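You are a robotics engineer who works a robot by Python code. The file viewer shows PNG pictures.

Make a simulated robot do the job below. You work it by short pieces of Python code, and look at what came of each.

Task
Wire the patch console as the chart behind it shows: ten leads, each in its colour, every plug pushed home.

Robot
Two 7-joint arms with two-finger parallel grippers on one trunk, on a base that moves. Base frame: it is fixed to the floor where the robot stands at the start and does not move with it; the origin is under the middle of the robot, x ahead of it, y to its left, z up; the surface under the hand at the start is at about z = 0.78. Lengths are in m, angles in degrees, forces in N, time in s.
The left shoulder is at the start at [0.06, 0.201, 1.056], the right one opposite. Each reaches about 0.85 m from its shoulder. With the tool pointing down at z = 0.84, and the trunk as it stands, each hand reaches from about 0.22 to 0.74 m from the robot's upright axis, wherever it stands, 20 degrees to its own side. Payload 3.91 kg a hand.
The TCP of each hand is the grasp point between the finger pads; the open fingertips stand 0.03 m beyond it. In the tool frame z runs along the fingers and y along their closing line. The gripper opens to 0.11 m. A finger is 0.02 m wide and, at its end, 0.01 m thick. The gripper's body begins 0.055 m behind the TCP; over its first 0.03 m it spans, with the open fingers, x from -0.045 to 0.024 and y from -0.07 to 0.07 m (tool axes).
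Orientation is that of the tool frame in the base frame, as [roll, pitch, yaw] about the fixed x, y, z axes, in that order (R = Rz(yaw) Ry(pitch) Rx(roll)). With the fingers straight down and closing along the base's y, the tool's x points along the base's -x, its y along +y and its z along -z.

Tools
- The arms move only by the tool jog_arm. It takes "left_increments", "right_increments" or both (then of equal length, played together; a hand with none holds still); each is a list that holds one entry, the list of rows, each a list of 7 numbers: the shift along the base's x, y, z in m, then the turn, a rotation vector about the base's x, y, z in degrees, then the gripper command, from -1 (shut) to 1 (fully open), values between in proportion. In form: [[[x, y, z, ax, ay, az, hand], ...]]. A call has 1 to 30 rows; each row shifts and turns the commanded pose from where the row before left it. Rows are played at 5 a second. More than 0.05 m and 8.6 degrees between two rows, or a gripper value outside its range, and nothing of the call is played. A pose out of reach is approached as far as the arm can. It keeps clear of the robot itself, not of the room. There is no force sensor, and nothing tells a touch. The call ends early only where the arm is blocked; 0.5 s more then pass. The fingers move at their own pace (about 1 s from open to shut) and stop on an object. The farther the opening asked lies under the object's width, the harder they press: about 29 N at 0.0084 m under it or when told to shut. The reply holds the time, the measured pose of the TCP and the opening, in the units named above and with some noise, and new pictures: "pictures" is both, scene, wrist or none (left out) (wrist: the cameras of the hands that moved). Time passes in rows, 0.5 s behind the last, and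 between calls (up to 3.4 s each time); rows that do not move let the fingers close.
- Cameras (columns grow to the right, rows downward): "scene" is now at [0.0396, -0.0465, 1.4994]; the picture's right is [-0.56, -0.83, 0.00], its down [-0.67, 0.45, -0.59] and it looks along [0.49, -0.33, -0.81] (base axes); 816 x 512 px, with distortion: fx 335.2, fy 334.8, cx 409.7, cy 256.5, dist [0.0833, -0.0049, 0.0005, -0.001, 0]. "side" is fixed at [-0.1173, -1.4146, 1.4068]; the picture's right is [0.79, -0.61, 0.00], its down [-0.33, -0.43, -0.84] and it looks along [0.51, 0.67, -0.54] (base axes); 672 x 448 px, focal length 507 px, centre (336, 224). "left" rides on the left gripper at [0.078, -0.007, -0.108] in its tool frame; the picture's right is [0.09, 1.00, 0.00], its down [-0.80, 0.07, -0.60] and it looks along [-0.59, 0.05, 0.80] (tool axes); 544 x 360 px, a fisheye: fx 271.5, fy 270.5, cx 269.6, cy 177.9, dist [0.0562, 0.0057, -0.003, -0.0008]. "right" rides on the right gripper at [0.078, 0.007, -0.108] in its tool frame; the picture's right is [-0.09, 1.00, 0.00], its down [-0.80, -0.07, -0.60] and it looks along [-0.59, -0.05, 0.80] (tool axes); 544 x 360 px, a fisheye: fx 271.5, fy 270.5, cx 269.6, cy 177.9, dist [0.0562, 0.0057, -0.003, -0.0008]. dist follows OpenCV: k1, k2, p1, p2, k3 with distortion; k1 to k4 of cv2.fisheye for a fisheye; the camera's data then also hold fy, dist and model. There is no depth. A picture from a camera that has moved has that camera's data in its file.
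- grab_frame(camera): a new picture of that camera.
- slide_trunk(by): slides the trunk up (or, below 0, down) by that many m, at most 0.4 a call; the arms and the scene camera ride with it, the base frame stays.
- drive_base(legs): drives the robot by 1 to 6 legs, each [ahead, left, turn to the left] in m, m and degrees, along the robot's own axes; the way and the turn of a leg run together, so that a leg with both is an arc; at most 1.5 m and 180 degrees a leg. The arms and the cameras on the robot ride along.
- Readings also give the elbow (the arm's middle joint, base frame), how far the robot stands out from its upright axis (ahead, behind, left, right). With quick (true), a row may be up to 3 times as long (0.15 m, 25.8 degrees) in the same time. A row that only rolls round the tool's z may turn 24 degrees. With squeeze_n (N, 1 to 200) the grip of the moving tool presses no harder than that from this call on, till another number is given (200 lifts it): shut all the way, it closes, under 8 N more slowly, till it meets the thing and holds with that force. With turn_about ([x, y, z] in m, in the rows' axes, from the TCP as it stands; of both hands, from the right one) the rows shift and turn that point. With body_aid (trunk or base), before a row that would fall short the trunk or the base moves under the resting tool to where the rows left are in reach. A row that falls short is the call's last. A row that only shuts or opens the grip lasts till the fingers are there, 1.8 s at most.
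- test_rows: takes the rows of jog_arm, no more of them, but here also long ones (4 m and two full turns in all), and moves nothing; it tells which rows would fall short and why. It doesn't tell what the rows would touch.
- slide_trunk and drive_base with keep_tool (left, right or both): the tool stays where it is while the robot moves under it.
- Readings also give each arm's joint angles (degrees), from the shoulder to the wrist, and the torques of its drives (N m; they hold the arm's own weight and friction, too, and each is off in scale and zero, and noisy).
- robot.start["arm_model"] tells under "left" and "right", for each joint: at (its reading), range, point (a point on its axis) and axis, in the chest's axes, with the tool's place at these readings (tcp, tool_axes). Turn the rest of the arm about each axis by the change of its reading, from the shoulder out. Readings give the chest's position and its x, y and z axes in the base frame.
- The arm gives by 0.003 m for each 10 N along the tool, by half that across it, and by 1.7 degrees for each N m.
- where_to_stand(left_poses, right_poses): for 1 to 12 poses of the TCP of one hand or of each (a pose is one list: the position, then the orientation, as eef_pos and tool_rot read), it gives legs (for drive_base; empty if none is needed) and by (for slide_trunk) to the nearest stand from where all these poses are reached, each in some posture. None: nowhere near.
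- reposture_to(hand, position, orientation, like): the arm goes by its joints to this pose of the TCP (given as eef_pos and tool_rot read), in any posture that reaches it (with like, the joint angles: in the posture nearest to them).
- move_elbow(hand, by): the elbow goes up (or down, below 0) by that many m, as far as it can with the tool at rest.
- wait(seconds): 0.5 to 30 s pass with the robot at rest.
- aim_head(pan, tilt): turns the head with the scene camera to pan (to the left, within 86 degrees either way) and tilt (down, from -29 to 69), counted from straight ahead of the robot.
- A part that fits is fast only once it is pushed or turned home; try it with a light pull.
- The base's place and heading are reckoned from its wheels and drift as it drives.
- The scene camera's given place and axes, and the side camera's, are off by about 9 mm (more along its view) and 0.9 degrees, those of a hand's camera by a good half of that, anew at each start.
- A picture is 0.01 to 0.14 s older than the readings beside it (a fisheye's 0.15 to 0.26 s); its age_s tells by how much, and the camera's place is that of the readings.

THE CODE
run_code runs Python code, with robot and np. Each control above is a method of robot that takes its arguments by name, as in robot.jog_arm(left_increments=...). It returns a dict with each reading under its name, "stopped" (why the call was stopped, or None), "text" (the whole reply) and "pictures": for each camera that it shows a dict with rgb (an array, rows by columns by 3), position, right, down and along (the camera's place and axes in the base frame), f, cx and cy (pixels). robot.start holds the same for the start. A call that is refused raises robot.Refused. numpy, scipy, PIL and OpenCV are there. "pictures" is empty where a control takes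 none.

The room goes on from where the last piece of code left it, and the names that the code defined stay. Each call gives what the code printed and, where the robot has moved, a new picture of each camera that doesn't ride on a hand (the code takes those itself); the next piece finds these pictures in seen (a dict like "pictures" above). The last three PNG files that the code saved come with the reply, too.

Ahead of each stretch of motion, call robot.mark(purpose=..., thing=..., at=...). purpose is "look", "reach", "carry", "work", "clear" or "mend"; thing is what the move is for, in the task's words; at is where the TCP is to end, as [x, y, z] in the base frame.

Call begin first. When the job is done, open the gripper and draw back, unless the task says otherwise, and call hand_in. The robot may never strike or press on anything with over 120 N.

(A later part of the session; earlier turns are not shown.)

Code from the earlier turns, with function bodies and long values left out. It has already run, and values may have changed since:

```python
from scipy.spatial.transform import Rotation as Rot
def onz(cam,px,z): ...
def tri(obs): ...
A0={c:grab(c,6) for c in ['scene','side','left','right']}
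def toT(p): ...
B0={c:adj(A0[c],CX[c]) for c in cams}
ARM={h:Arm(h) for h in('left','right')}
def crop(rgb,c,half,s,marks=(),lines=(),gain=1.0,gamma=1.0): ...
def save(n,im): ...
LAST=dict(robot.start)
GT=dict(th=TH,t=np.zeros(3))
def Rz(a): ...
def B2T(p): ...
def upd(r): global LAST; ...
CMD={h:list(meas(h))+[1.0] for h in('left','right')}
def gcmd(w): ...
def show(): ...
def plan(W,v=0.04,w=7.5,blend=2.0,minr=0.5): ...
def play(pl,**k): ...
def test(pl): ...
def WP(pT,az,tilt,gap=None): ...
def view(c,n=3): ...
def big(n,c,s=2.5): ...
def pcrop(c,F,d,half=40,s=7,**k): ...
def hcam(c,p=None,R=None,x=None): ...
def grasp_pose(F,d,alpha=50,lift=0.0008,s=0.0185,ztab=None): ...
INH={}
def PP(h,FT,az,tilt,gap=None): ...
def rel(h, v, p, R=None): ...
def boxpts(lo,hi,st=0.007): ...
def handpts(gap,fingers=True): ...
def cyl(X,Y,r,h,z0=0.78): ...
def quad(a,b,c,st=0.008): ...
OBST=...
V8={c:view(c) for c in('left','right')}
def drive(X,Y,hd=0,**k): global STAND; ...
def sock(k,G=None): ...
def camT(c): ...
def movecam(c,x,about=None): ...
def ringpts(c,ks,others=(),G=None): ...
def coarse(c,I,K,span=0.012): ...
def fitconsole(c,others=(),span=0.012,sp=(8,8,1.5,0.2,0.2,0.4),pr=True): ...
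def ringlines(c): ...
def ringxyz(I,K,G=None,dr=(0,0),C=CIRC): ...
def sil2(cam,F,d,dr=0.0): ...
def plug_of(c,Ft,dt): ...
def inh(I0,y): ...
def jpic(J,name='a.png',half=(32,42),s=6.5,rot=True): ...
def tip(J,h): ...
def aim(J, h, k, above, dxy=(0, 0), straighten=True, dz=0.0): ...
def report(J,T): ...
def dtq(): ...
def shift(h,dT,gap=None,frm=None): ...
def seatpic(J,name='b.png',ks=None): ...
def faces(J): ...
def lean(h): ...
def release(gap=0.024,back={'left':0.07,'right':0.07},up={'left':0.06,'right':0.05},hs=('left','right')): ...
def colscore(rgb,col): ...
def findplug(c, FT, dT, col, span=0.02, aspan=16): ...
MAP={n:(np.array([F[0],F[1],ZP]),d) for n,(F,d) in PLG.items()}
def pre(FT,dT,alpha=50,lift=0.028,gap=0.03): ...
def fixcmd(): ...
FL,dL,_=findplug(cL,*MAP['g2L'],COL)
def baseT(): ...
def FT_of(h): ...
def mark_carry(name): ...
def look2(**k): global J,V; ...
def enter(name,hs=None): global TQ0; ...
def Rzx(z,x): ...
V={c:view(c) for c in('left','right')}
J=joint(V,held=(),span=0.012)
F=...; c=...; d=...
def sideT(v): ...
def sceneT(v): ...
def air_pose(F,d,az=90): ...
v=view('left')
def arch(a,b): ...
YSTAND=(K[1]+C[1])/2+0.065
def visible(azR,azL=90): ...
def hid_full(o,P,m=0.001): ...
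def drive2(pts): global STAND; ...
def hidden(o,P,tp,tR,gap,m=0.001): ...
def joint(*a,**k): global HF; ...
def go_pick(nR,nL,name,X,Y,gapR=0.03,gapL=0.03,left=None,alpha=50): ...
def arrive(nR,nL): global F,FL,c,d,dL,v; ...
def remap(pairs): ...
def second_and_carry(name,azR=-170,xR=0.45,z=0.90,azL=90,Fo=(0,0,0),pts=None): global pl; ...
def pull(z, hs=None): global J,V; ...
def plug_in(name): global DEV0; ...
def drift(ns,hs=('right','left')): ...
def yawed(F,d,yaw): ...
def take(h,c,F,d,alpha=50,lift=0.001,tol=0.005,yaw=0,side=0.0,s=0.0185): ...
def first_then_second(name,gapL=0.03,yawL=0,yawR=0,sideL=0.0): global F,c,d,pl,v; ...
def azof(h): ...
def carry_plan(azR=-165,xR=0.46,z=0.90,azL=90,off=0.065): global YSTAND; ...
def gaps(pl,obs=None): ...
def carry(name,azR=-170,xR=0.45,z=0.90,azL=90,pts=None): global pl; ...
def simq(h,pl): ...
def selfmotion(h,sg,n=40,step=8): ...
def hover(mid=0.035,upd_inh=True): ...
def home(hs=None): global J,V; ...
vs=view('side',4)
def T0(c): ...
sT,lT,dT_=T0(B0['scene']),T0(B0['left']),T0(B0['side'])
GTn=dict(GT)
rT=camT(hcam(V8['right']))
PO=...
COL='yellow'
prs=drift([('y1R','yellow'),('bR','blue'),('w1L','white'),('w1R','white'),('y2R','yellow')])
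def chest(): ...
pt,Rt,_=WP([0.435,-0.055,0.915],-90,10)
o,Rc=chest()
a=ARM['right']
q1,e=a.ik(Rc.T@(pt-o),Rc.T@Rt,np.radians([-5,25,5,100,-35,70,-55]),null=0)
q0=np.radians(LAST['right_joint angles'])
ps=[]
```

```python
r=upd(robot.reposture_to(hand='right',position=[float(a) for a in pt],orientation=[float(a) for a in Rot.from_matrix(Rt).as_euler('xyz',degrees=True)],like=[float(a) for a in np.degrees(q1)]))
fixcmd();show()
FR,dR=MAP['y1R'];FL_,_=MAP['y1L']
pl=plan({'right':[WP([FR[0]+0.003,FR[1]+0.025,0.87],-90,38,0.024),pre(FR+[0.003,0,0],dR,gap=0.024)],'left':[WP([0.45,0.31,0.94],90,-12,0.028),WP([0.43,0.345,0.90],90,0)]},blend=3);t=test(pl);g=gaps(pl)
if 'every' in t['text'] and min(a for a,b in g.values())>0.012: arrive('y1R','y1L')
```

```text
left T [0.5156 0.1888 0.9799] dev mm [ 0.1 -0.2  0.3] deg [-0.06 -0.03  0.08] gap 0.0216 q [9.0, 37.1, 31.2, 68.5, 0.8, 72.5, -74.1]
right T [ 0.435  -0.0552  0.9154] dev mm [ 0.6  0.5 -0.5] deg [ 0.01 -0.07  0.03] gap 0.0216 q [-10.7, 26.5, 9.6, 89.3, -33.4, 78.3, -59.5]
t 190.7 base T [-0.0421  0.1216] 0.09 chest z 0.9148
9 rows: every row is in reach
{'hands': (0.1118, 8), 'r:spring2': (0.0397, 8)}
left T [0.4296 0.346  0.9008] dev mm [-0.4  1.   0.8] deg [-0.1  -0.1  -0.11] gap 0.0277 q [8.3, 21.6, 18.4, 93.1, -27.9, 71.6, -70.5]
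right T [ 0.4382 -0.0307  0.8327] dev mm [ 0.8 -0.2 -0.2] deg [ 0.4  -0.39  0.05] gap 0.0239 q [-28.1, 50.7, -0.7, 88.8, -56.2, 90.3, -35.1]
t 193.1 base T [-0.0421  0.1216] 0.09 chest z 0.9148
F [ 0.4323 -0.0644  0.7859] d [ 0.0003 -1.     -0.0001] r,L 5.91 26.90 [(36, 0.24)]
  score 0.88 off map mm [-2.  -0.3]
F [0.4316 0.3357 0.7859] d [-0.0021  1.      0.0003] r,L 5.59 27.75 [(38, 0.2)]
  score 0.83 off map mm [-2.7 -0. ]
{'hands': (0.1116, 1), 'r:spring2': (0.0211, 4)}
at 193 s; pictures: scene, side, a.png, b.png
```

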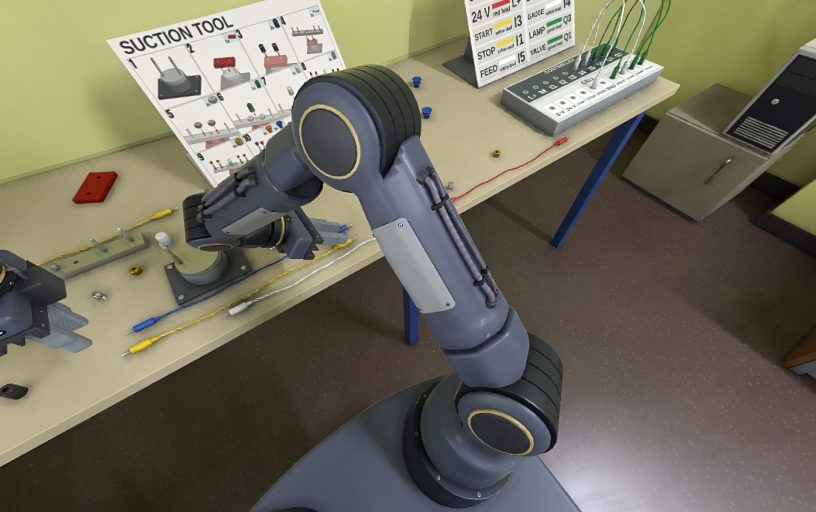

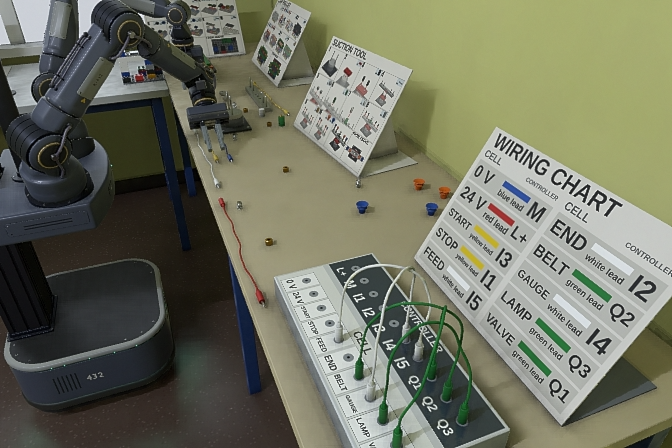

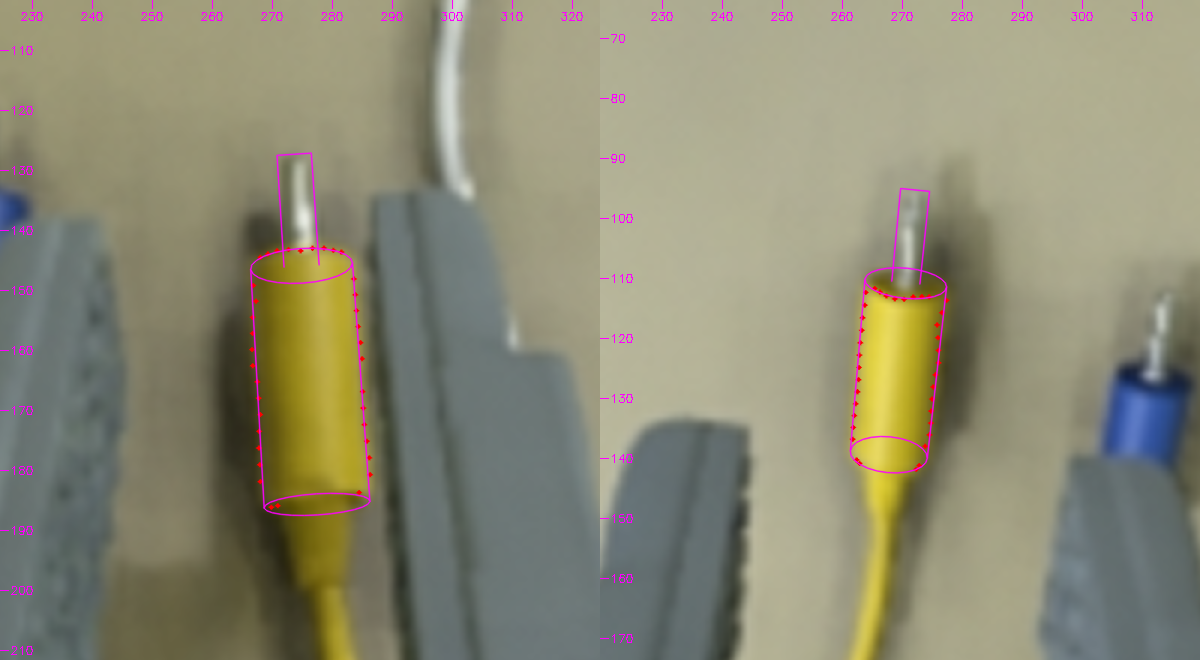

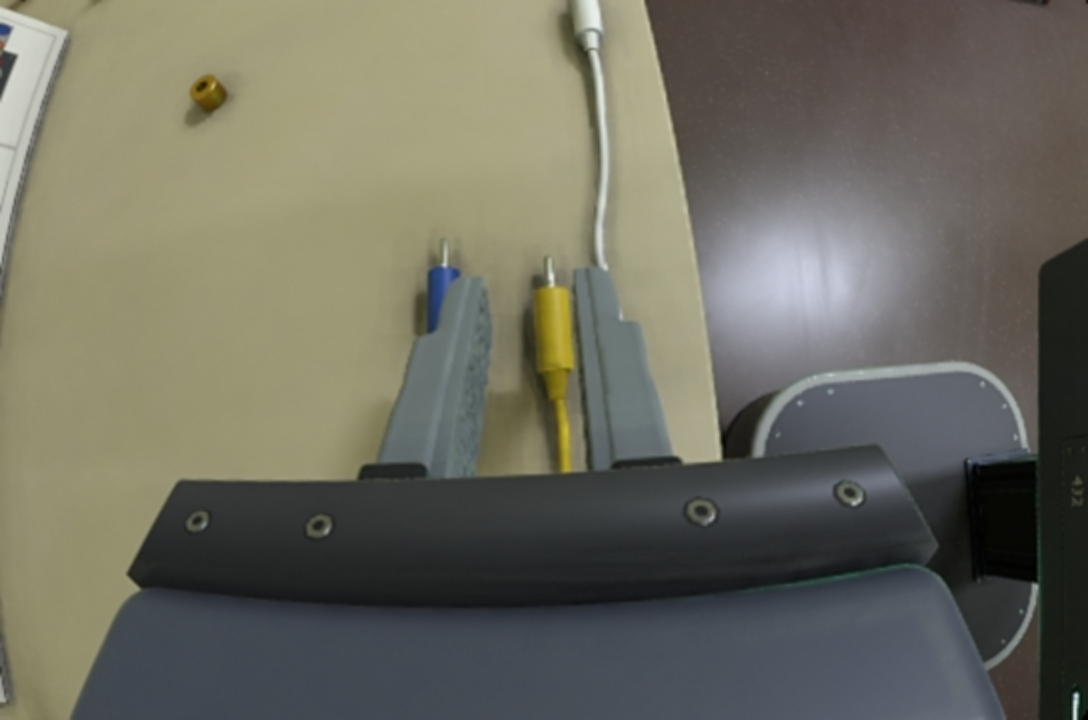

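```python
def first_then_second(name,gapL=0.03,yawL=0,yawR=0,sideL=0.0,sideR=0.0,dX=0.0):
    global c,F,d,v,pl
    im,ok=take('right',c,F,d,yaw=yawR,side=sideR);ims=[im];FR=B2T(F)
    if ok:
        Fg,dg=yawed(FL,dL,yawL);p,R=grasp_pose(Fg+sideL*np.cross([0,0,1],dg),dg,lift=0.028)
        robot.mark(purpose='reach',thing=name+', other plug',at=[float(a) for a in grasp_pose(FL,dL)[0]])
        pl=plan({'right':[PP('right',FR+[sideR,0.002,0.014],-90+yawR,44),PP('right',FR+[dX,0.026,0.03],-90,0)],'left':[None,(p,R,gcmd(gapL))]},blend=2.5,minr=[1.5,1]);g=gaps(pl)
        if min(a for a,b in g.values())<0.008: print('NOT MOVING');return False
        play(pl);show()
        v=view('left');c=hcam(v);F,d,info=findplug(c,B2T(FL),dL@Rz(GT['th']),COL);ims.append(pcrop(c,F,d,(45,55),5));big('b.png',v,2)
        Fg,dg=yawed(F,d,yawL);p,R=grasp_pose(Fg,dg,50,0.001);gaps(plan({'left':[rel('left',c,p,R)+(None,)]}))
    save('a.png',np.hstack(ims));return ok
remap([(F,'y1R'),(FL,'y1L')]);first_then_second('first yellow lead',gapL=0.028,yawL=-10,sideR=0.002)
TG={'left':'K4','right':'C2'};print({a:visible(a) for a in range(-200,-150,5)})
```

```text
{'hands': (0.1117, 1), 'r:spring2': (0.019, 4)}
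F [ 0.4348 -0.0621  0.7859] d [-0.0095 -1.     -0.0007] r,L 5.70 27.21 [(39, 0.29)]
  in hand [0.0039 0.0025 0.0383] [0.6414 0.0084 0.7671]
  gap 0.0101
{'hands': (0.0652, 7), 'r:spring2': (0.0222, 0), 'l:fixture': (0.0126, 10)}
left T [0.4318 0.3017 0.8327] dev mm [ 0.4 -0.9 -0.2] deg [-0.06  0.21 -0.01] gap 0.0277 q [-20.3, 44.3, 6.7, 100.1, -67.3, 86.7, -36.3]
right T [ 0.4358 -0.0343  0.8533] dev mm [ 1.1 -0.6 -1.5] deg [ 0.3  -0.   -0.11] gap 0.0102 q [-3.1, 29.4, 13.8, 95.8, -28.9, 64.1, -59.9]
t 198.6 base T [-0.0397  0.1217] 0.09 chest z 0.9148
F [0.4326 0.328  0.7859] d [-0.0298  0.9996 -0.0002] r,L 5.83 27.35 [(38, 0.17)]
  score 0.93 off map mm [-1.3 -7.8]
{'hands': (0.0672, 2), 'l:fixture': (0.0038, 2)}
{-200: [0, 15], -195: [0, 15], -190: [4, 15], -185: [14, 15], -180: [15, 15], -175: [15, 15], -170: [15, 15], -165: [15, 15], -160: [15, 15], -155: [15, 15]}
at 199 s; pictures: scene, side, b.png, a.png
```

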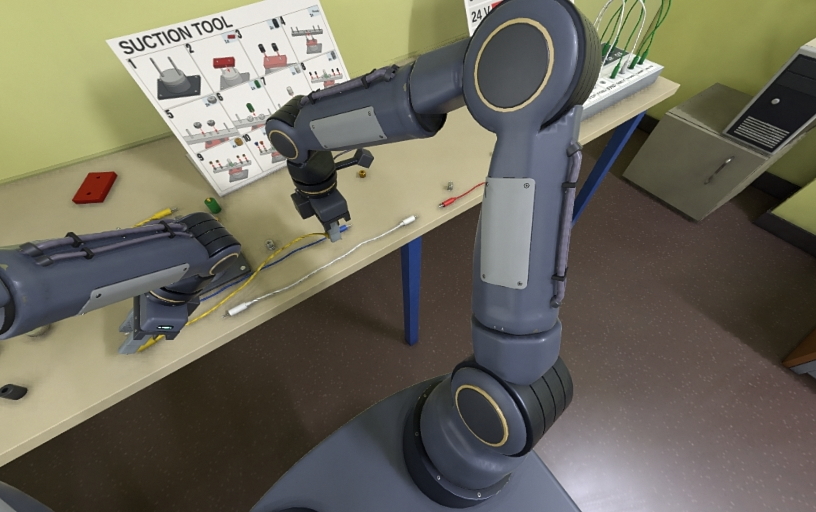

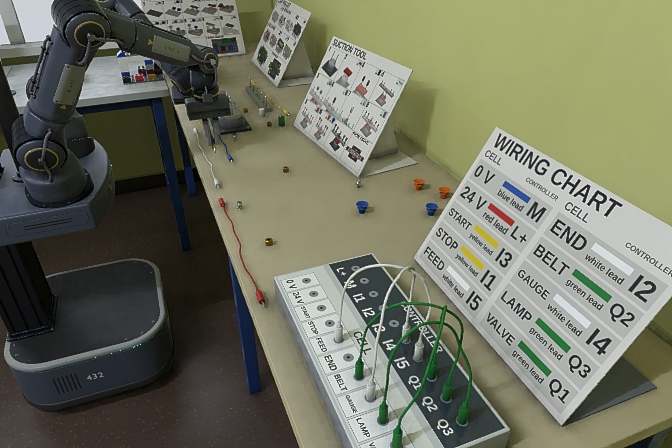

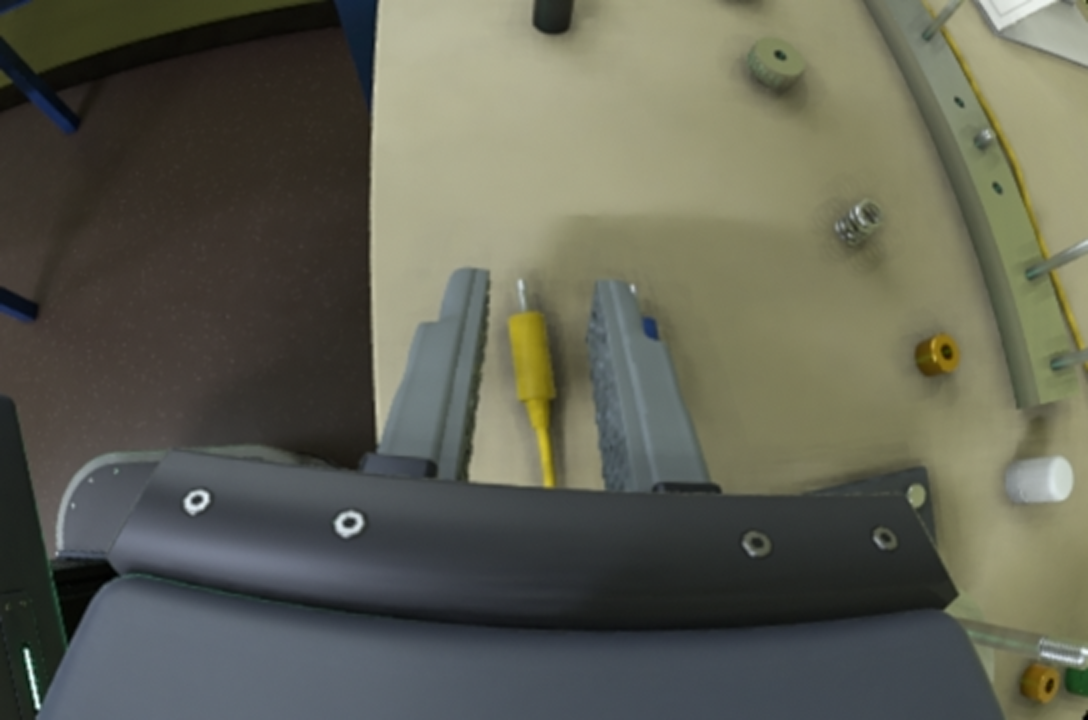

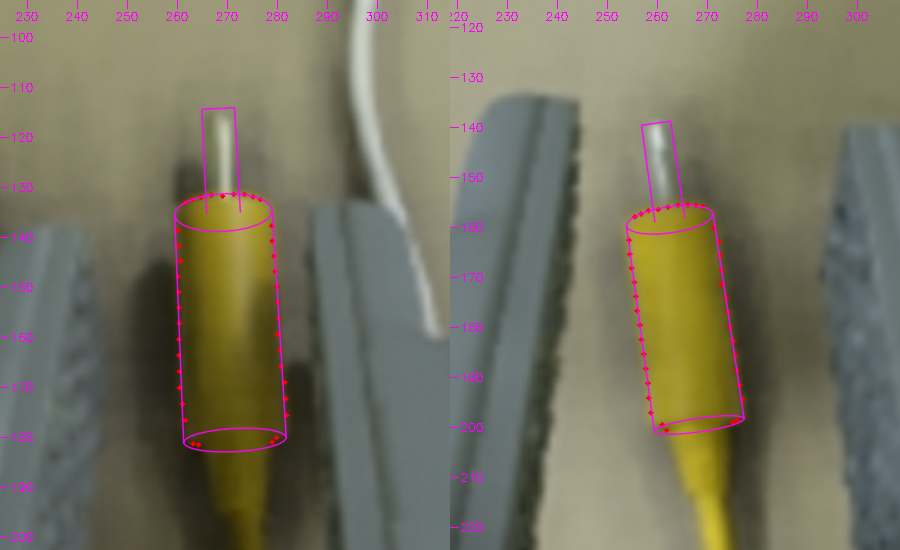

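```python
import inspect
print(YSTAND)
for k,vv in OBST.items(): print(k,np.shape(vv), np.round(np.min(vv,0),3) if hasattr(vv,'shape') else vv, np.round(np.max(vv,0),3) if hasattr(vv,'shape') else '')
print({k:(np.round(a,3),np.round(b,2)) for k,(a,b) in MAP.items()})
```

```text
-0.88052
cup1 (64, 3) [ 0.689 -0.472  0.78 ] [ 0.719 -0.442  0.801]
spring3 (48, 3) [ 0.731 -0.35   0.78 ] [ 0.744 -0.336  0.798]
spring1 (80, 3) [ 0.434 -0.346  0.78 ] [ 0.448 -0.332  0.805]
spring2 (80, 3) [0.509 0.066 0.78 ] [0.523 0.08  0.805]
nut1 (32, 3) [ 0.459 -0.517  0.78 ] [ 0.475 -0.502  0.793]
nut2 (32, 3) [ 0.591 -0.199  0.78 ] [ 0.607 -0.183  0.793]
nut3 (32, 3) [0.637 0.137 0.78 ] [0.653 0.153 0.793]
nut4 (32, 3) [0.593 0.293 0.78 ] [0.609 0.309 0.793]
fixture (1098, 3) [0.485 0.125 0.78 ] [0.58  0.255 0.89 ]
suction (2106, 3) [ 0.72  -0.308  0.785] [0.912 0.128 1.049]
wiring (2873, 3) [ 0.726 -1.099  0.785] [ 1.014 -0.677  1.052]
console (3588, 3) [ 0.433 -1.097  0.78 ] [ 0.632 -0.677  0.828]
cup2 (64, 3) [ 0.835 -0.545  0.78 ] [ 0.865 -0.515  0.801]
cup3 (64, 3) [ 0.87  -0.423  0.78 ] [ 0.9   -0.393  0.801]
cup4 (64, 3) [ 0.908 -0.486  0.78 ] [ 0.938 -0.456  0.801]
wall (4392, 3) [ 0.99 -1.1   0.78] [0.99 0.7  1.3 ]
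a1 (98, 3) [ 0.485 -1.062  0.826] [ 0.581 -1.023  1.011]
a2 (98, 3) [ 0.485 -1.023  0.826] [ 0.581 -0.946  1.011]
a3 (98, 3) [ 0.485 -1.062  0.826] [ 0.581 -0.984  1.011]
a4 (98, 3) [ 0.485 -0.946  0.826] [ 0.581 -0.868  1.011]
greenpart (128, 3) [0.669 0.126 0.78 ] [0.687 0.144 0.82 ]
whitepart (96, 3) [0.631 0.231 0.78 ] [0.649 0.249 0.81 ]
a5 (98, 3) [ 0.485 -0.984  0.826] [ 0.581 -0.907  1.011]
post0 (176, 3) [0.666 0.281 0.78 ] [0.676 0.291 0.837]
post1 (176, 3) [0.666 0.324 0.78 ] [0.676 0.334 0.837]
post2 (176, 3) [0.666 0.474 0.78 ] [0.676 0.484 0.837]
post3 (176, 3) [0.666 0.516 0.78 ] [0.676 0.526 0.837]
bar (964, 3) [0.652 0.266 0.78 ] [0.69  0.538 0.796]
chart2 (1584, 3) [0.773 0.512 0.785] [0.91 0.85 1.03]
redpart (32, 3) [0.821 0.26  0.78 ] [0.9   0.34  0.792]
black1 (80, 3) [0.45  0.465 0.78 ] [0.47  0.485 0.805]
black2 (80, 3) [0.45 0.52 0.78] [0.47  0.54  0.805]
spring4 (64, 3) [0.568 0.353 0.78 ] [0.582 0.367 0.8  ]
knob1 (48, 3) [0.548 0.431 0.78 ] [0.576 0.459 0.795]
knob2 (48, 3) [0.548 0.496 0.78 ] [0.576 0.524 0.795]
{'bL': (array([0.472, 0.325, 0.786]), array([0., 1., 0.])), 'bR': (array([ 0.472, -0.077,  0.786]), array([ 0., -1.,  0.])), 'g1L': (array([ 0.514, -0.039,  0.786]), array([0., 1., 0.])), 'g1R': (array([ 0.515, -0.437,  0.786]), array([ 0., -1.,  0.])), 'g2L': (array([ 0.645, -0.175,  0.786]), array([0., 1., 0.])), 'g2R': (array([ 0.647, -0.574,  0.786]), array([ 0., -1.,  0.])), 'g3N': (array([ 0.526, -0.625,  0.786]), array([-1.,  0.,  0.])), 'redL': (array([ 0.404, -0.286,  0.786]), array([0., 1., 0.])), 'redR': (array([ 0.406, -0.686,  0.786]), array([ 0., -1.,  0.])), 'w1L': (array([0.411, 0.19 , 0.786]), array([0., 1., 0.])), 'w1R': (array([ 0.41 , -0.21 ,  0.786]), array([ 0., -1.,  0.])), 'w2L': (array([ 0.567, -0.012,  0.786]),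 array([0., 1., 0.])), 'w2R': (array([ 0.571, -0.411,  0.786]), array([ 0., -1.,  0.])), 'w3L': (array([0.676, 0.081, 0.786]), array([0., 1., 0.])), 'w3R': (array([ 0.676, -0.318,  0.786]), array([ 0., -1.,  0.])), 'y1L': (array([0.434, 0.336, 0.786]), array([0., 1., 0.])), 'y1R': (array([ 0.434, -0.064,  0.786]), array([ 0., -1.,  0.])), 'y2L': (array([0.699, 0.613, 0.786]), array([-0.07,  1.  ,  0.  ])), 'y2R': (array([0.728, 0.21 , 0.786]), array([ 0.07, -1.  , -0.  ]))}
at 199 s; pictures: none, as the robot has not moved
```

```python
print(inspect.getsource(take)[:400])
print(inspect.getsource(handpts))
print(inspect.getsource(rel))
show()
v=view('left');c=hcam(v);big('b.png',v,2)
F,d,info=findplug(c,B2T(F),d@Rz(GT['th']),COL);save('a.png',pcrop(c,F,d,(45,55),5))
for yaw in(-10,-14,-18,-22):
    Fg,dg=yawed(F,d,yaw);p,R=grasp_pose(Fg,dg,50,0.001);print(yaw);gaps(plan({'left':[rel('left',c,p,R)+(None,)]},v=0.012,blend=2))
s=view('scene');big('c.png',s,2)
```

```text
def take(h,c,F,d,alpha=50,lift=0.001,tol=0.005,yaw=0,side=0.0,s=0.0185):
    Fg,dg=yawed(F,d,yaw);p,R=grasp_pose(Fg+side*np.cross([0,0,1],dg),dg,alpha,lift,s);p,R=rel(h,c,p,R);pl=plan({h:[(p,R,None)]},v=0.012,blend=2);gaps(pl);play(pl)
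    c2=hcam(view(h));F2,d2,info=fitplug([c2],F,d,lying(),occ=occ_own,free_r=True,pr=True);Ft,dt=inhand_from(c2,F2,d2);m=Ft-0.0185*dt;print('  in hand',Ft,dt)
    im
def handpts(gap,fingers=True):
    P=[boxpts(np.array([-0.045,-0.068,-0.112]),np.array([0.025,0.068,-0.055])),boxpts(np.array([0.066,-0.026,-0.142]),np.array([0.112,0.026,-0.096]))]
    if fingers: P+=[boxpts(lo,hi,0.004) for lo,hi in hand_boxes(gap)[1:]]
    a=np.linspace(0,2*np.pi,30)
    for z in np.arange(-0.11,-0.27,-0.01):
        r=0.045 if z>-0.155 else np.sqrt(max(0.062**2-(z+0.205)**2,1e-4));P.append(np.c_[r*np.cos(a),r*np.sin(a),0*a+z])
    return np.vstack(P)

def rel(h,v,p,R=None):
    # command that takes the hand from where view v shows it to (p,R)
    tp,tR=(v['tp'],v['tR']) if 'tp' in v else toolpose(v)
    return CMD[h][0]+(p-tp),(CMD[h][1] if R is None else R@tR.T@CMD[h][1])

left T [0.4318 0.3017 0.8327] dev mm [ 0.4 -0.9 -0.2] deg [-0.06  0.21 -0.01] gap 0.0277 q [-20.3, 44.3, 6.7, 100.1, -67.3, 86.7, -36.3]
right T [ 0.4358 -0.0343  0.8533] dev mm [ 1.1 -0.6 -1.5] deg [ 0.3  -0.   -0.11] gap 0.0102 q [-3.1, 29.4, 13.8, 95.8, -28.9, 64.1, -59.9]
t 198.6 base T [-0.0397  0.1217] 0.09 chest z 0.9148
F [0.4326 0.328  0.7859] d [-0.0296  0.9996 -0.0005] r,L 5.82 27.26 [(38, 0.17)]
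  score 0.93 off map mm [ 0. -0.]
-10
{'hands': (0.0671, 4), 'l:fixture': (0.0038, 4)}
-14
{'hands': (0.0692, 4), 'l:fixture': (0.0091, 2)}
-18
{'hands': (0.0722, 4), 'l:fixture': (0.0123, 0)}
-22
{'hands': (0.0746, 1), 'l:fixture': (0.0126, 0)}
at 199 s; pictures: b.png, a.png, c.png
```

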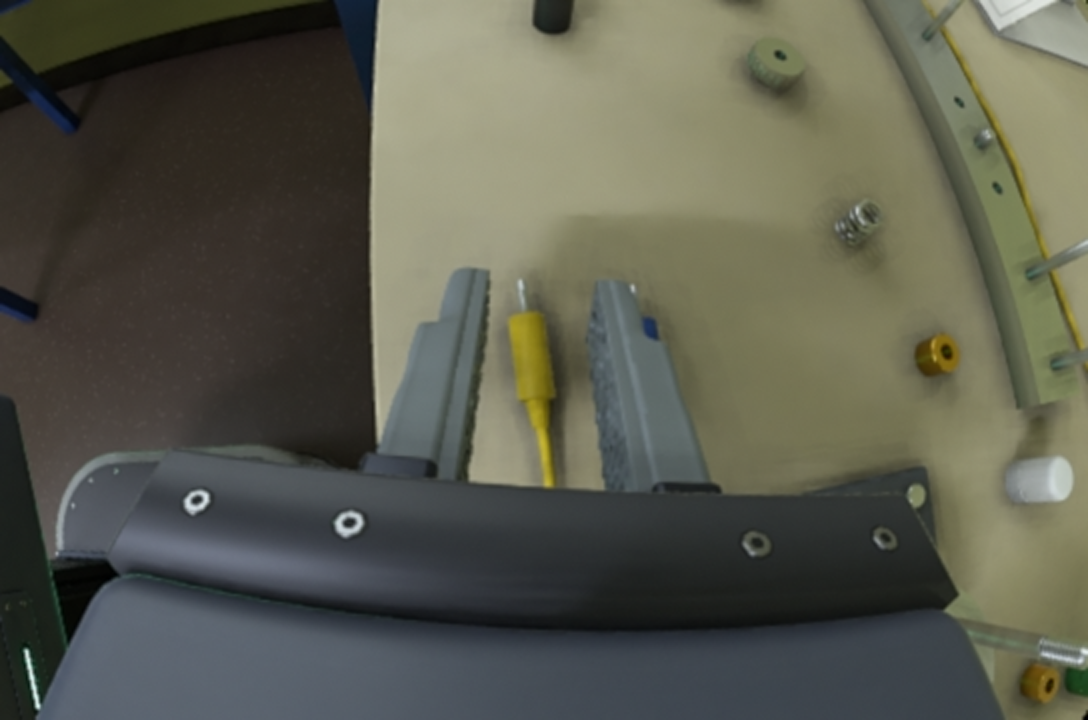

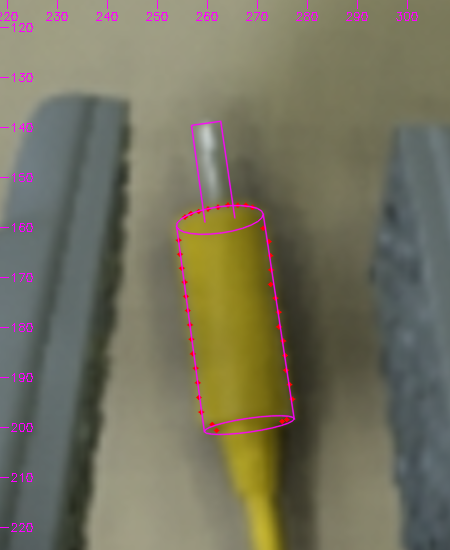

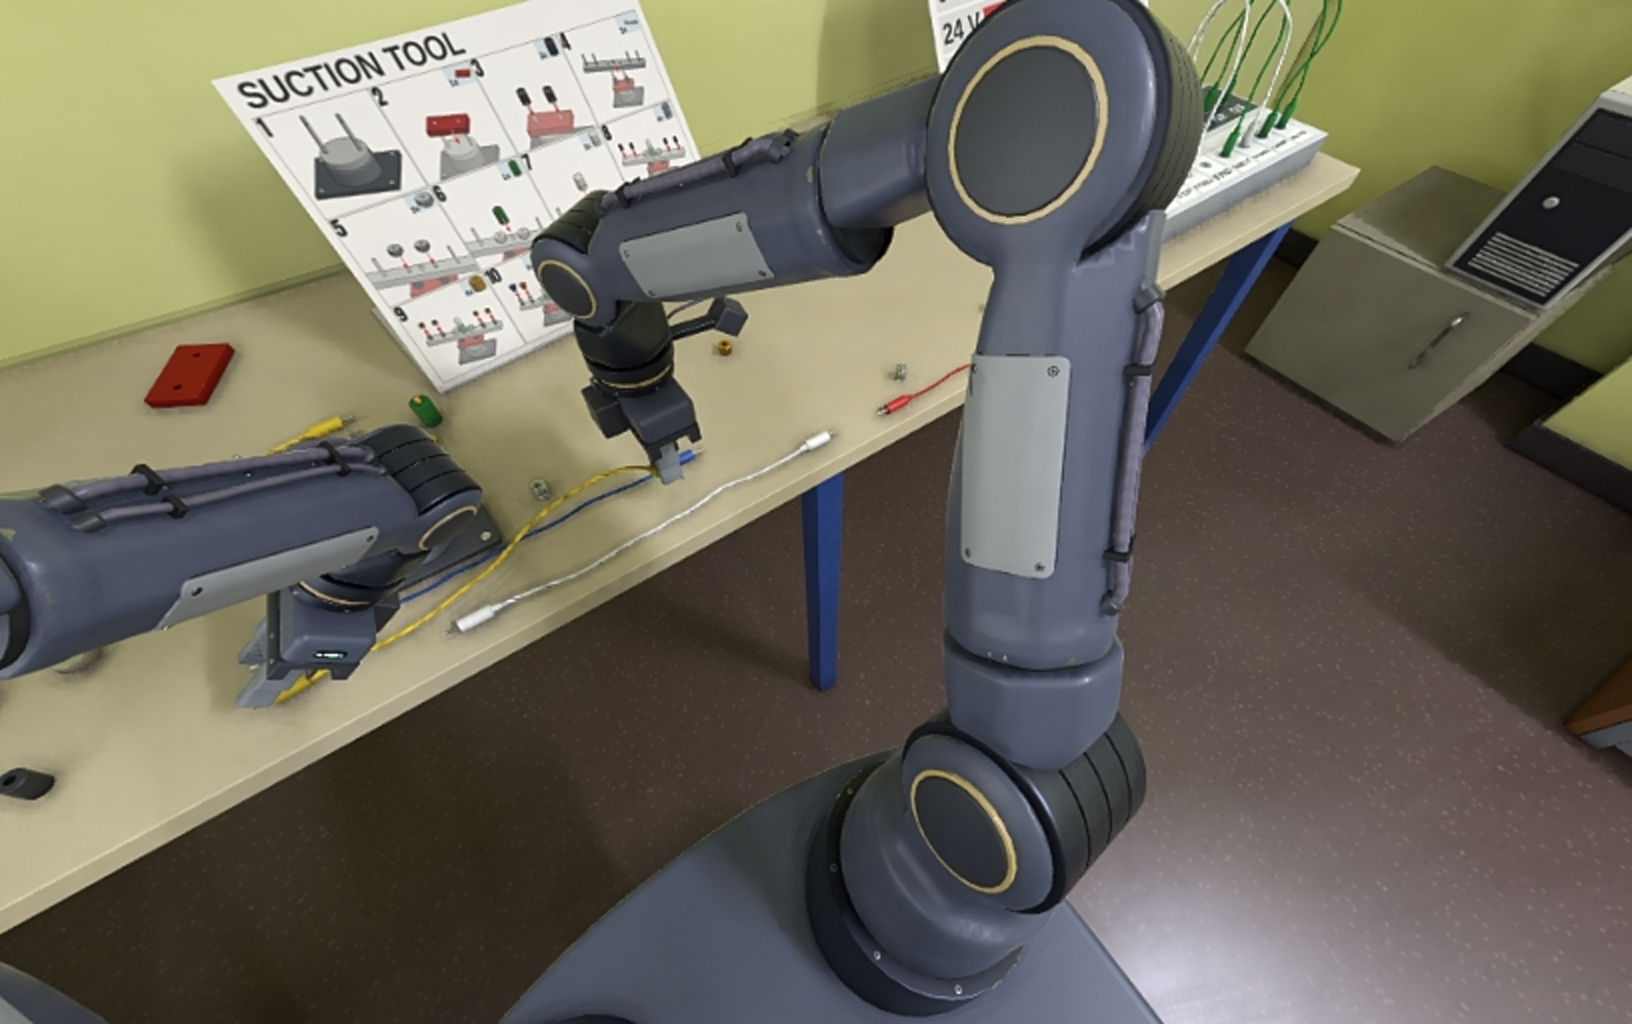

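```python
im,ok=take('left',c,F,d,yaw=-15);print(ok);save('a.png',im);show()
v=view('left');big('b.png',v,2)
print(INH)
```

```text
{'hands': (0.0698, 4), 'l:fixture': (0.0103, 2)}
F [0.4328 0.3275 0.7859] d [-0.0293  0.9996 -0.0009] r,L 5.76 27.66 [(39, 0.23)]
  in hand [ 0.0042 -0.0042  0.0377] [ 0.622  -0.2554  0.7402]
  gap 0.0108
True
left T [0.4299 0.2953 0.8067] dev mm [-0.2 -0.6  1. ] deg [-0.13  0.23  0.17] gap 0.0108 q [-20.5, 46.9, 6.3, 102.5, -70.1, 83.2, -33.4]
right T [ 0.4358 -0.0341  0.8535] dev mm [ 1.2 -0.3 -1.3] deg [ 0.3  -0.   -0.11] gap 0.0102 q [-3.1, 29.4, 13.8, 95.8, -28.9, 64.2, -59.9]
t 200.8 base T [-0.0397  0.1217] 0.09 chest z 0.9148
{'right': (array([0.0045, 0.    , 0.0389]), array([0.6414, 0.    , 0.7672])), 'left': (array([0.0051, 0.    , 0.0387]), array([0.6434, 0.    , 0.7656]))}
at 201 s; pictures: scene, side, a.png, b.png
```

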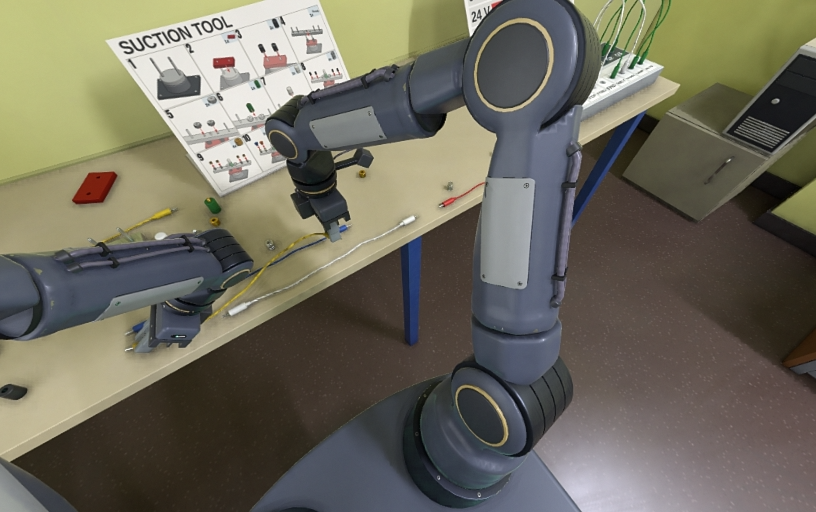

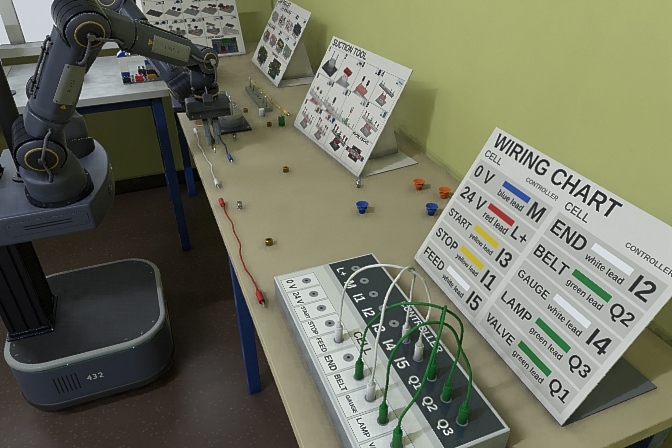

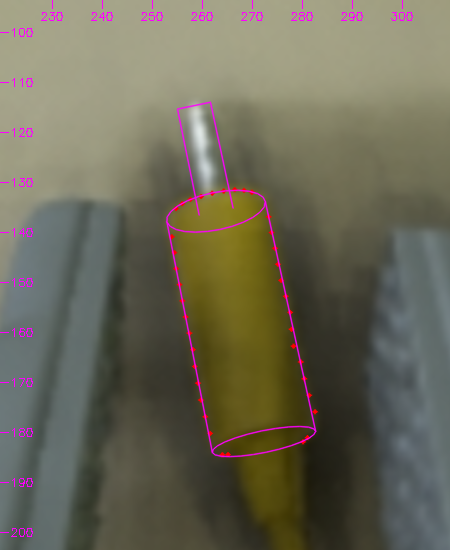

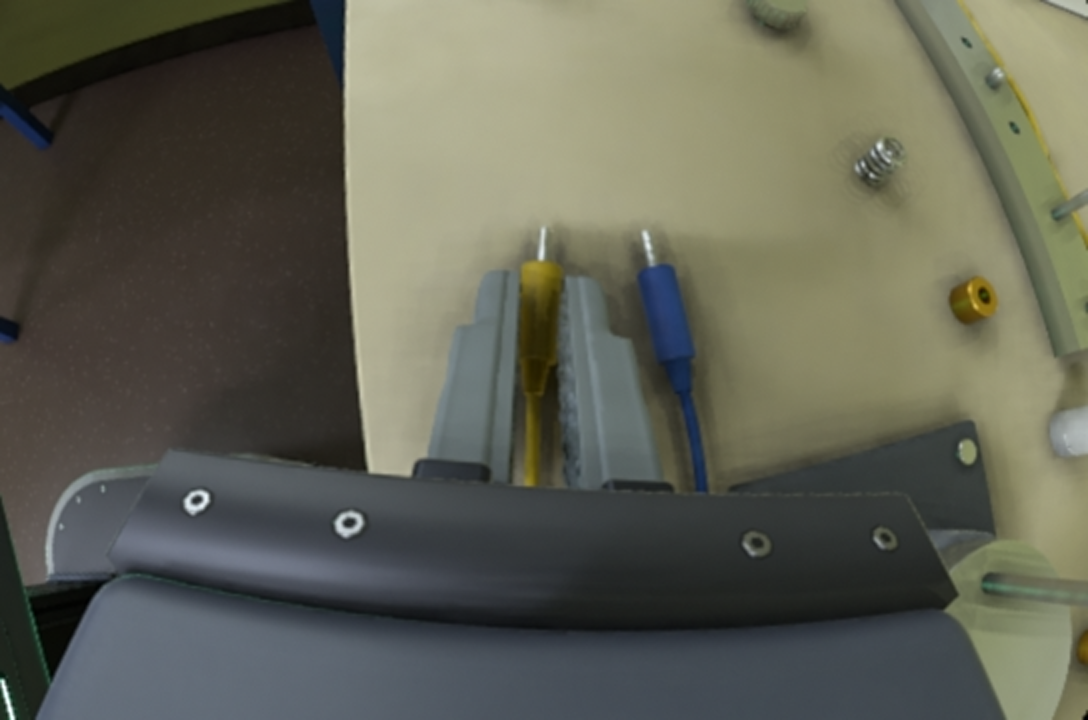

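```python
def carry_plan(azR=-165,xR=0.46,z=0.90,azL=90,off=0.065,XS=0.0,zl=None,z2=None):
    global YSTAND,XSTAND
    XSTAND=XS;zl=zl or z;z2=z2 or z-0.025
    K,C=sock(TG['left']),sock(TG['right']);YSTAND=(K[1]+C[1])/2+off;xb,yb,_=baseT();xb=xb-XS
    L=FT_of('left');R=FT_of('right');Lf=np.array([K[0]+xb,K[1]-YSTAND+yb,zl]);Rf=np.array([xR+xb,C[1]-YSTAND+yb,z])
    m=(L+R)/2;L2=np.array([L[0]*0.6+Lf[0]*0.4,m[1]+0.10,z2]);R2=np.array([R[0]*0.5+Rf[0]*0.5,m[1]-0.16,z-0.025])
    L3=np.array([Lf[0],(L2[1]+Lf[1])/2+0.01,zl]);R3=np.array([Rf[0]-0.01,(R2[1]+Rf[1])/2-0.01,z]);a=azof('left')
    W={'left':[PP('left',L+[0,-0.004,0.017],a,45),PP('left',L2,90,-15),PP('left',L3,(90+azL)/2,-40),PP('left',Lf,azL,-40)],
       'right':[None,PP('right',R2,-90+(azR+90)*0.2,-30),PP('right',R3,-90+(azR+90)*0.6,-40),PP('right',Rf,azR,-40)]}
    return plan(W,blend=3,minr=[1.5,1,1,1])
print(FT_of('left'),FT_of('right'),sock('K4'),sock('C2'))
for XS in (-0.02,-0.04):
  for z in(0.90,0.92,0.935):
    print(XS,z);pl=carry_plan(-170,0.45,z,XS=XS,z2=z-0.01);gaps(pl)
print(simq('right',pl)[::3]);print(simq('left',pl)[::3]);test(pl)
```

```text
[0.4378 0.328  0.7848] [ 0.4347 -0.0382  0.8159] [ 0.5811 -0.8676  0.8262] [ 0.4852 -0.7896  0.8262]
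-0.02 0.9
{'hands': (0.0707, 21), 'l:fixture': (0.0108, 12)}
-0.02 0.92
{'hands': (0.0707, 21), 'l:fixture': (0.0111, 1)}
-0.02 0.935
{'hands': (0.0707, 21), 'l:fixture': (0.0111, 1)}
-0.04 0.9
{'hands': (0.0707, 21), 'l:fixture': (0.0109, 12)}
-0.04 0.92
{'hands': (0.0707, 21), 'l:fixture': (0.0111, 1)}
-0.04 0.935
{'hands': (0.0707, 21), 'l:fixture': (0.0111, 1)}
[[ -3.  29.  14.  96. -29.  64. -60.]
 [ -1.  28.  15.  96. -26.  64. -61.]
 [  4.  23.  17.  95. -15.  62. -64.]
 [ 10.  19.  20.  95.  -4.  61. -68.]
 [ 11.  13.  20. 101.   4.  51. -60.]
 [  2.   7.  19. 111.  -4.  34. -29.]
 [-20.  11.  12. 112. -45.  34.  37.]
 [-30.  16.   9. 110. -56.  42.  61.]]
[[-21.  47.   7. 102. -70.  83. -34.]
 [-17.  40.  11.  99. -62.  80. -43.]
 [ -9.  34.  18.  88. -46.  78. -56.]
 [ -0.  33.  24.  76. -28.  80. -65.]
 [  4.  39.  29.  64. -15.  80. -69.]
 [  2.  50.  33.  50.  -8.  79. -70.]
 [ -6.  57.  32.  44.  -8.  76. -65.]
 [-11.  60.  32.  39.  -9.  76. -62.]]
22 rows: every row is in reach
at 201 s; pictures: scene, side
```

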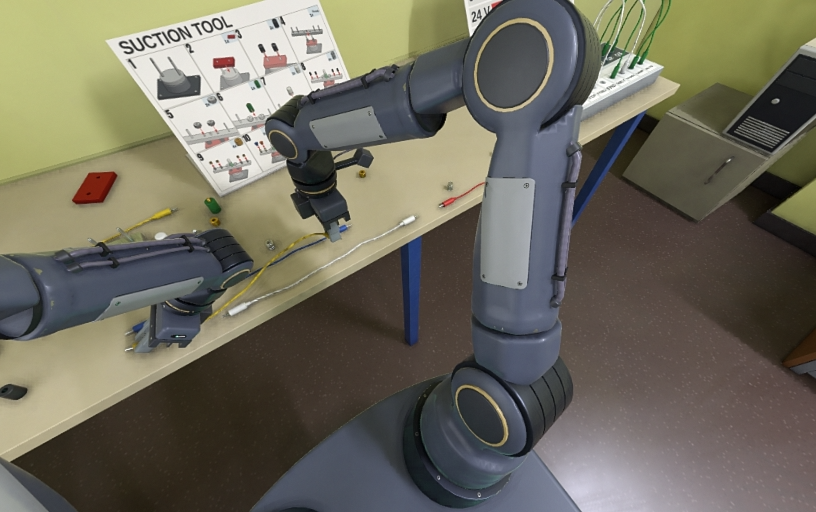

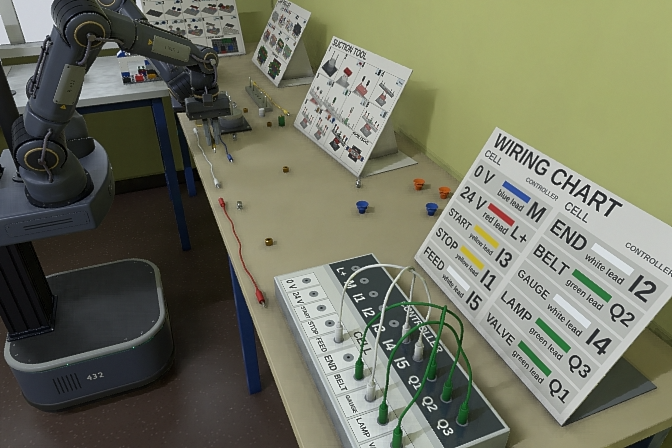

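```python
def drivegaps(pl,X,Y,err=0.02):
    xb,yb,_=baseT();P={h:(pl[1][h][-1] if h in pl[1] else CMD[h]) for h in('left','right')};B=Rz(GT['th']);out={h:[] for h in P}
    offs=[np.array([X-xb,Y-yb,0])*t for t in np.linspace(0,1,30)]
    for h in P: out[h]=[(P[h][0]+B@o,P[h][1],P[h][2]) for o in offs]
    print('way',end=' ');gaps((None,out))
    offs=[np.array([X-xb+a,Y-yb+b,0]) for a in(-err,0,err) for b in(-err,0,err)]
    for h in P: out[h]=[(P[h][0]+B@o,P[h][1],P[h][2]) for o in offs]
    print('landing',end=' ');gaps((None,out))
for xR,XS in((0.45,-0.04),(0.46,-0.03),(0.46,-0.04)):
    pl=carry_plan(-170,xR,0.91,XS=XS,z2=0.895);gaps(pl);drivegaps(pl,XS,YSTAND+0.01);print(simq('right',pl)[:,1].min(),simq('left',pl)[-1])
```

```text
{'hands': (0.0707, 21), 'l:fixture': (0.0111, 1)}
way {'hands': (0.0707, 0)}
landing {'hands': (0.0707, 0), 'l:a4': (0.0322, 0), 'l:a5': (0.0248, 0)}
9.0 [ -9.  61.  32.  43. -10.  72. -63.]
{'hands': (0.0629, 21), 'l:fixture': (0.0111, 1)}
way {'hands': (0.0629, 0)}
landing {'hands': (0.0629, 0), 'l:a4': (0.0322, 0), 'l:a5': (0.0248, 0), 'r:a4': (0.0385, 6)}
9.0 [ -8.  59.  32.  47. -10.  70. -63.]
{'hands': (0.0629, 21), 'l:fixture': (0.0111, 1)}
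way {'hands': (0.0629, 0)}
landing {'hands': (0.0629, 0), 'l:a4': (0.0322, 0), 'l:a5': (0.0248, 0), 'r:a4': (0.0385, 6)}
10.0 [ -9.  61.  32.  43. -10.  72. -63.]
at 201 s; pictures: none, as the robot has not moved
```

```python
def carry(name,azR=-170,xR=0.45,z=0.90,azL=90,pts=None,**k):
    global pl
    pl=carry_plan(azR,xR,z,azL,**k);t=test(pl);g=gaps(pl)
    if 'every row' not in t['text'] or min(a for a,b in g.values())<0.008: print('NOT MOVING');return False
    mark_carry(name);play(pl);show()
    if LAST['right_joint angles'][1]<3: print('RIGHT SHOULDER LOW');return False
    drive2((pts or [])+[(XSTAND,YSTAND+0.010)]);show()
    look2(span=0.016);jpic(J);big('b.png',V['left'],2);big('c.png',V['right'],2);return True
carry('yellow lead START-I3',-170,0.457,0.91,XS=-0.035,z2=0.895)
```

```text
22 rows: every row is in reach
{'hands': (0.0652, 21), 'l:fixture': (0.0111, 1)}
left T [0.5759 0.0389 0.9432] dev mm [-0.4  0.1  0.2] deg [ 0.    0.08 -0.38] gap 0.0108 q [-8.4, 58.7, 32.4, 46.3, -9.7, 70.7, -63.0]
right T [0.4304 0.0935 0.9416] dev mm [-0.6  1.6 -1.1] deg [-0.25 -0.35 -0.17] gap 0.0102 q [-40.0, 18.1, -2.9, 112.1, -58.1, 36.2, 64.5]
t 205.8 base T [-0.0397  0.1217] 0.09 chest z 0.9151
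left T [ 0.5759 -0.8693  0.9423] dev mm [-0.4 -0.7 -0.3] deg [0.01 0.03 0.05] gap 0.0108 q [-8.3, 58.7, 32.4, 46.2, -9.7, 70.7, -63.1]
right T [ 0.4308 -0.8117  0.9403] dev mm [ 0.5  0.7 -1.1] deg [ 0.03 -0.05  0.06] gap 0.0102 q [-39.9, 18.1, -2.9, 112.2, -58.1, 36.0, 64.5]
t 210.2 base T [-0.0334 -0.7831] -0.51 chest z 0.9141
shared [ -3.12 -10.61  -0.02   0.2    0.    -0.    -0.12  -0.07] | rings {'l': '4/8 0.28', 'r': '158/162 0.20'} plugs {'l>l': '25/27 0.33', 'l>r': '10/10 0.32', 'r>l': '33/34 0.28', 'r>r': '14/14 0.23'}
  left pose [-0.12  0.29  0.1   0.01  0.05  0.05] plug [-0.01  0.36  0.09  0.41 -0.12 -0.05] sd [0.27 0.51 0.14 0.59 0.35]
  right pose [ 0.1  -0.36  0.16 -0.1   0.05 -0.08] plug [ 1.37 -0.55 -0.1   0.39  0.5   0.15] sd [0.23 0.48 0.16 1.62 0.45]
left K4 tip-socket mm [ -8.25 -31.84  69.67] lean deg [-0.1  0.5]
right C2 tip-socket mm [-35.71 -30.29  67.65] lean deg [0.1 0.3]
at 210 s; pictures: scene, side, a.png, b.png, c.png
```

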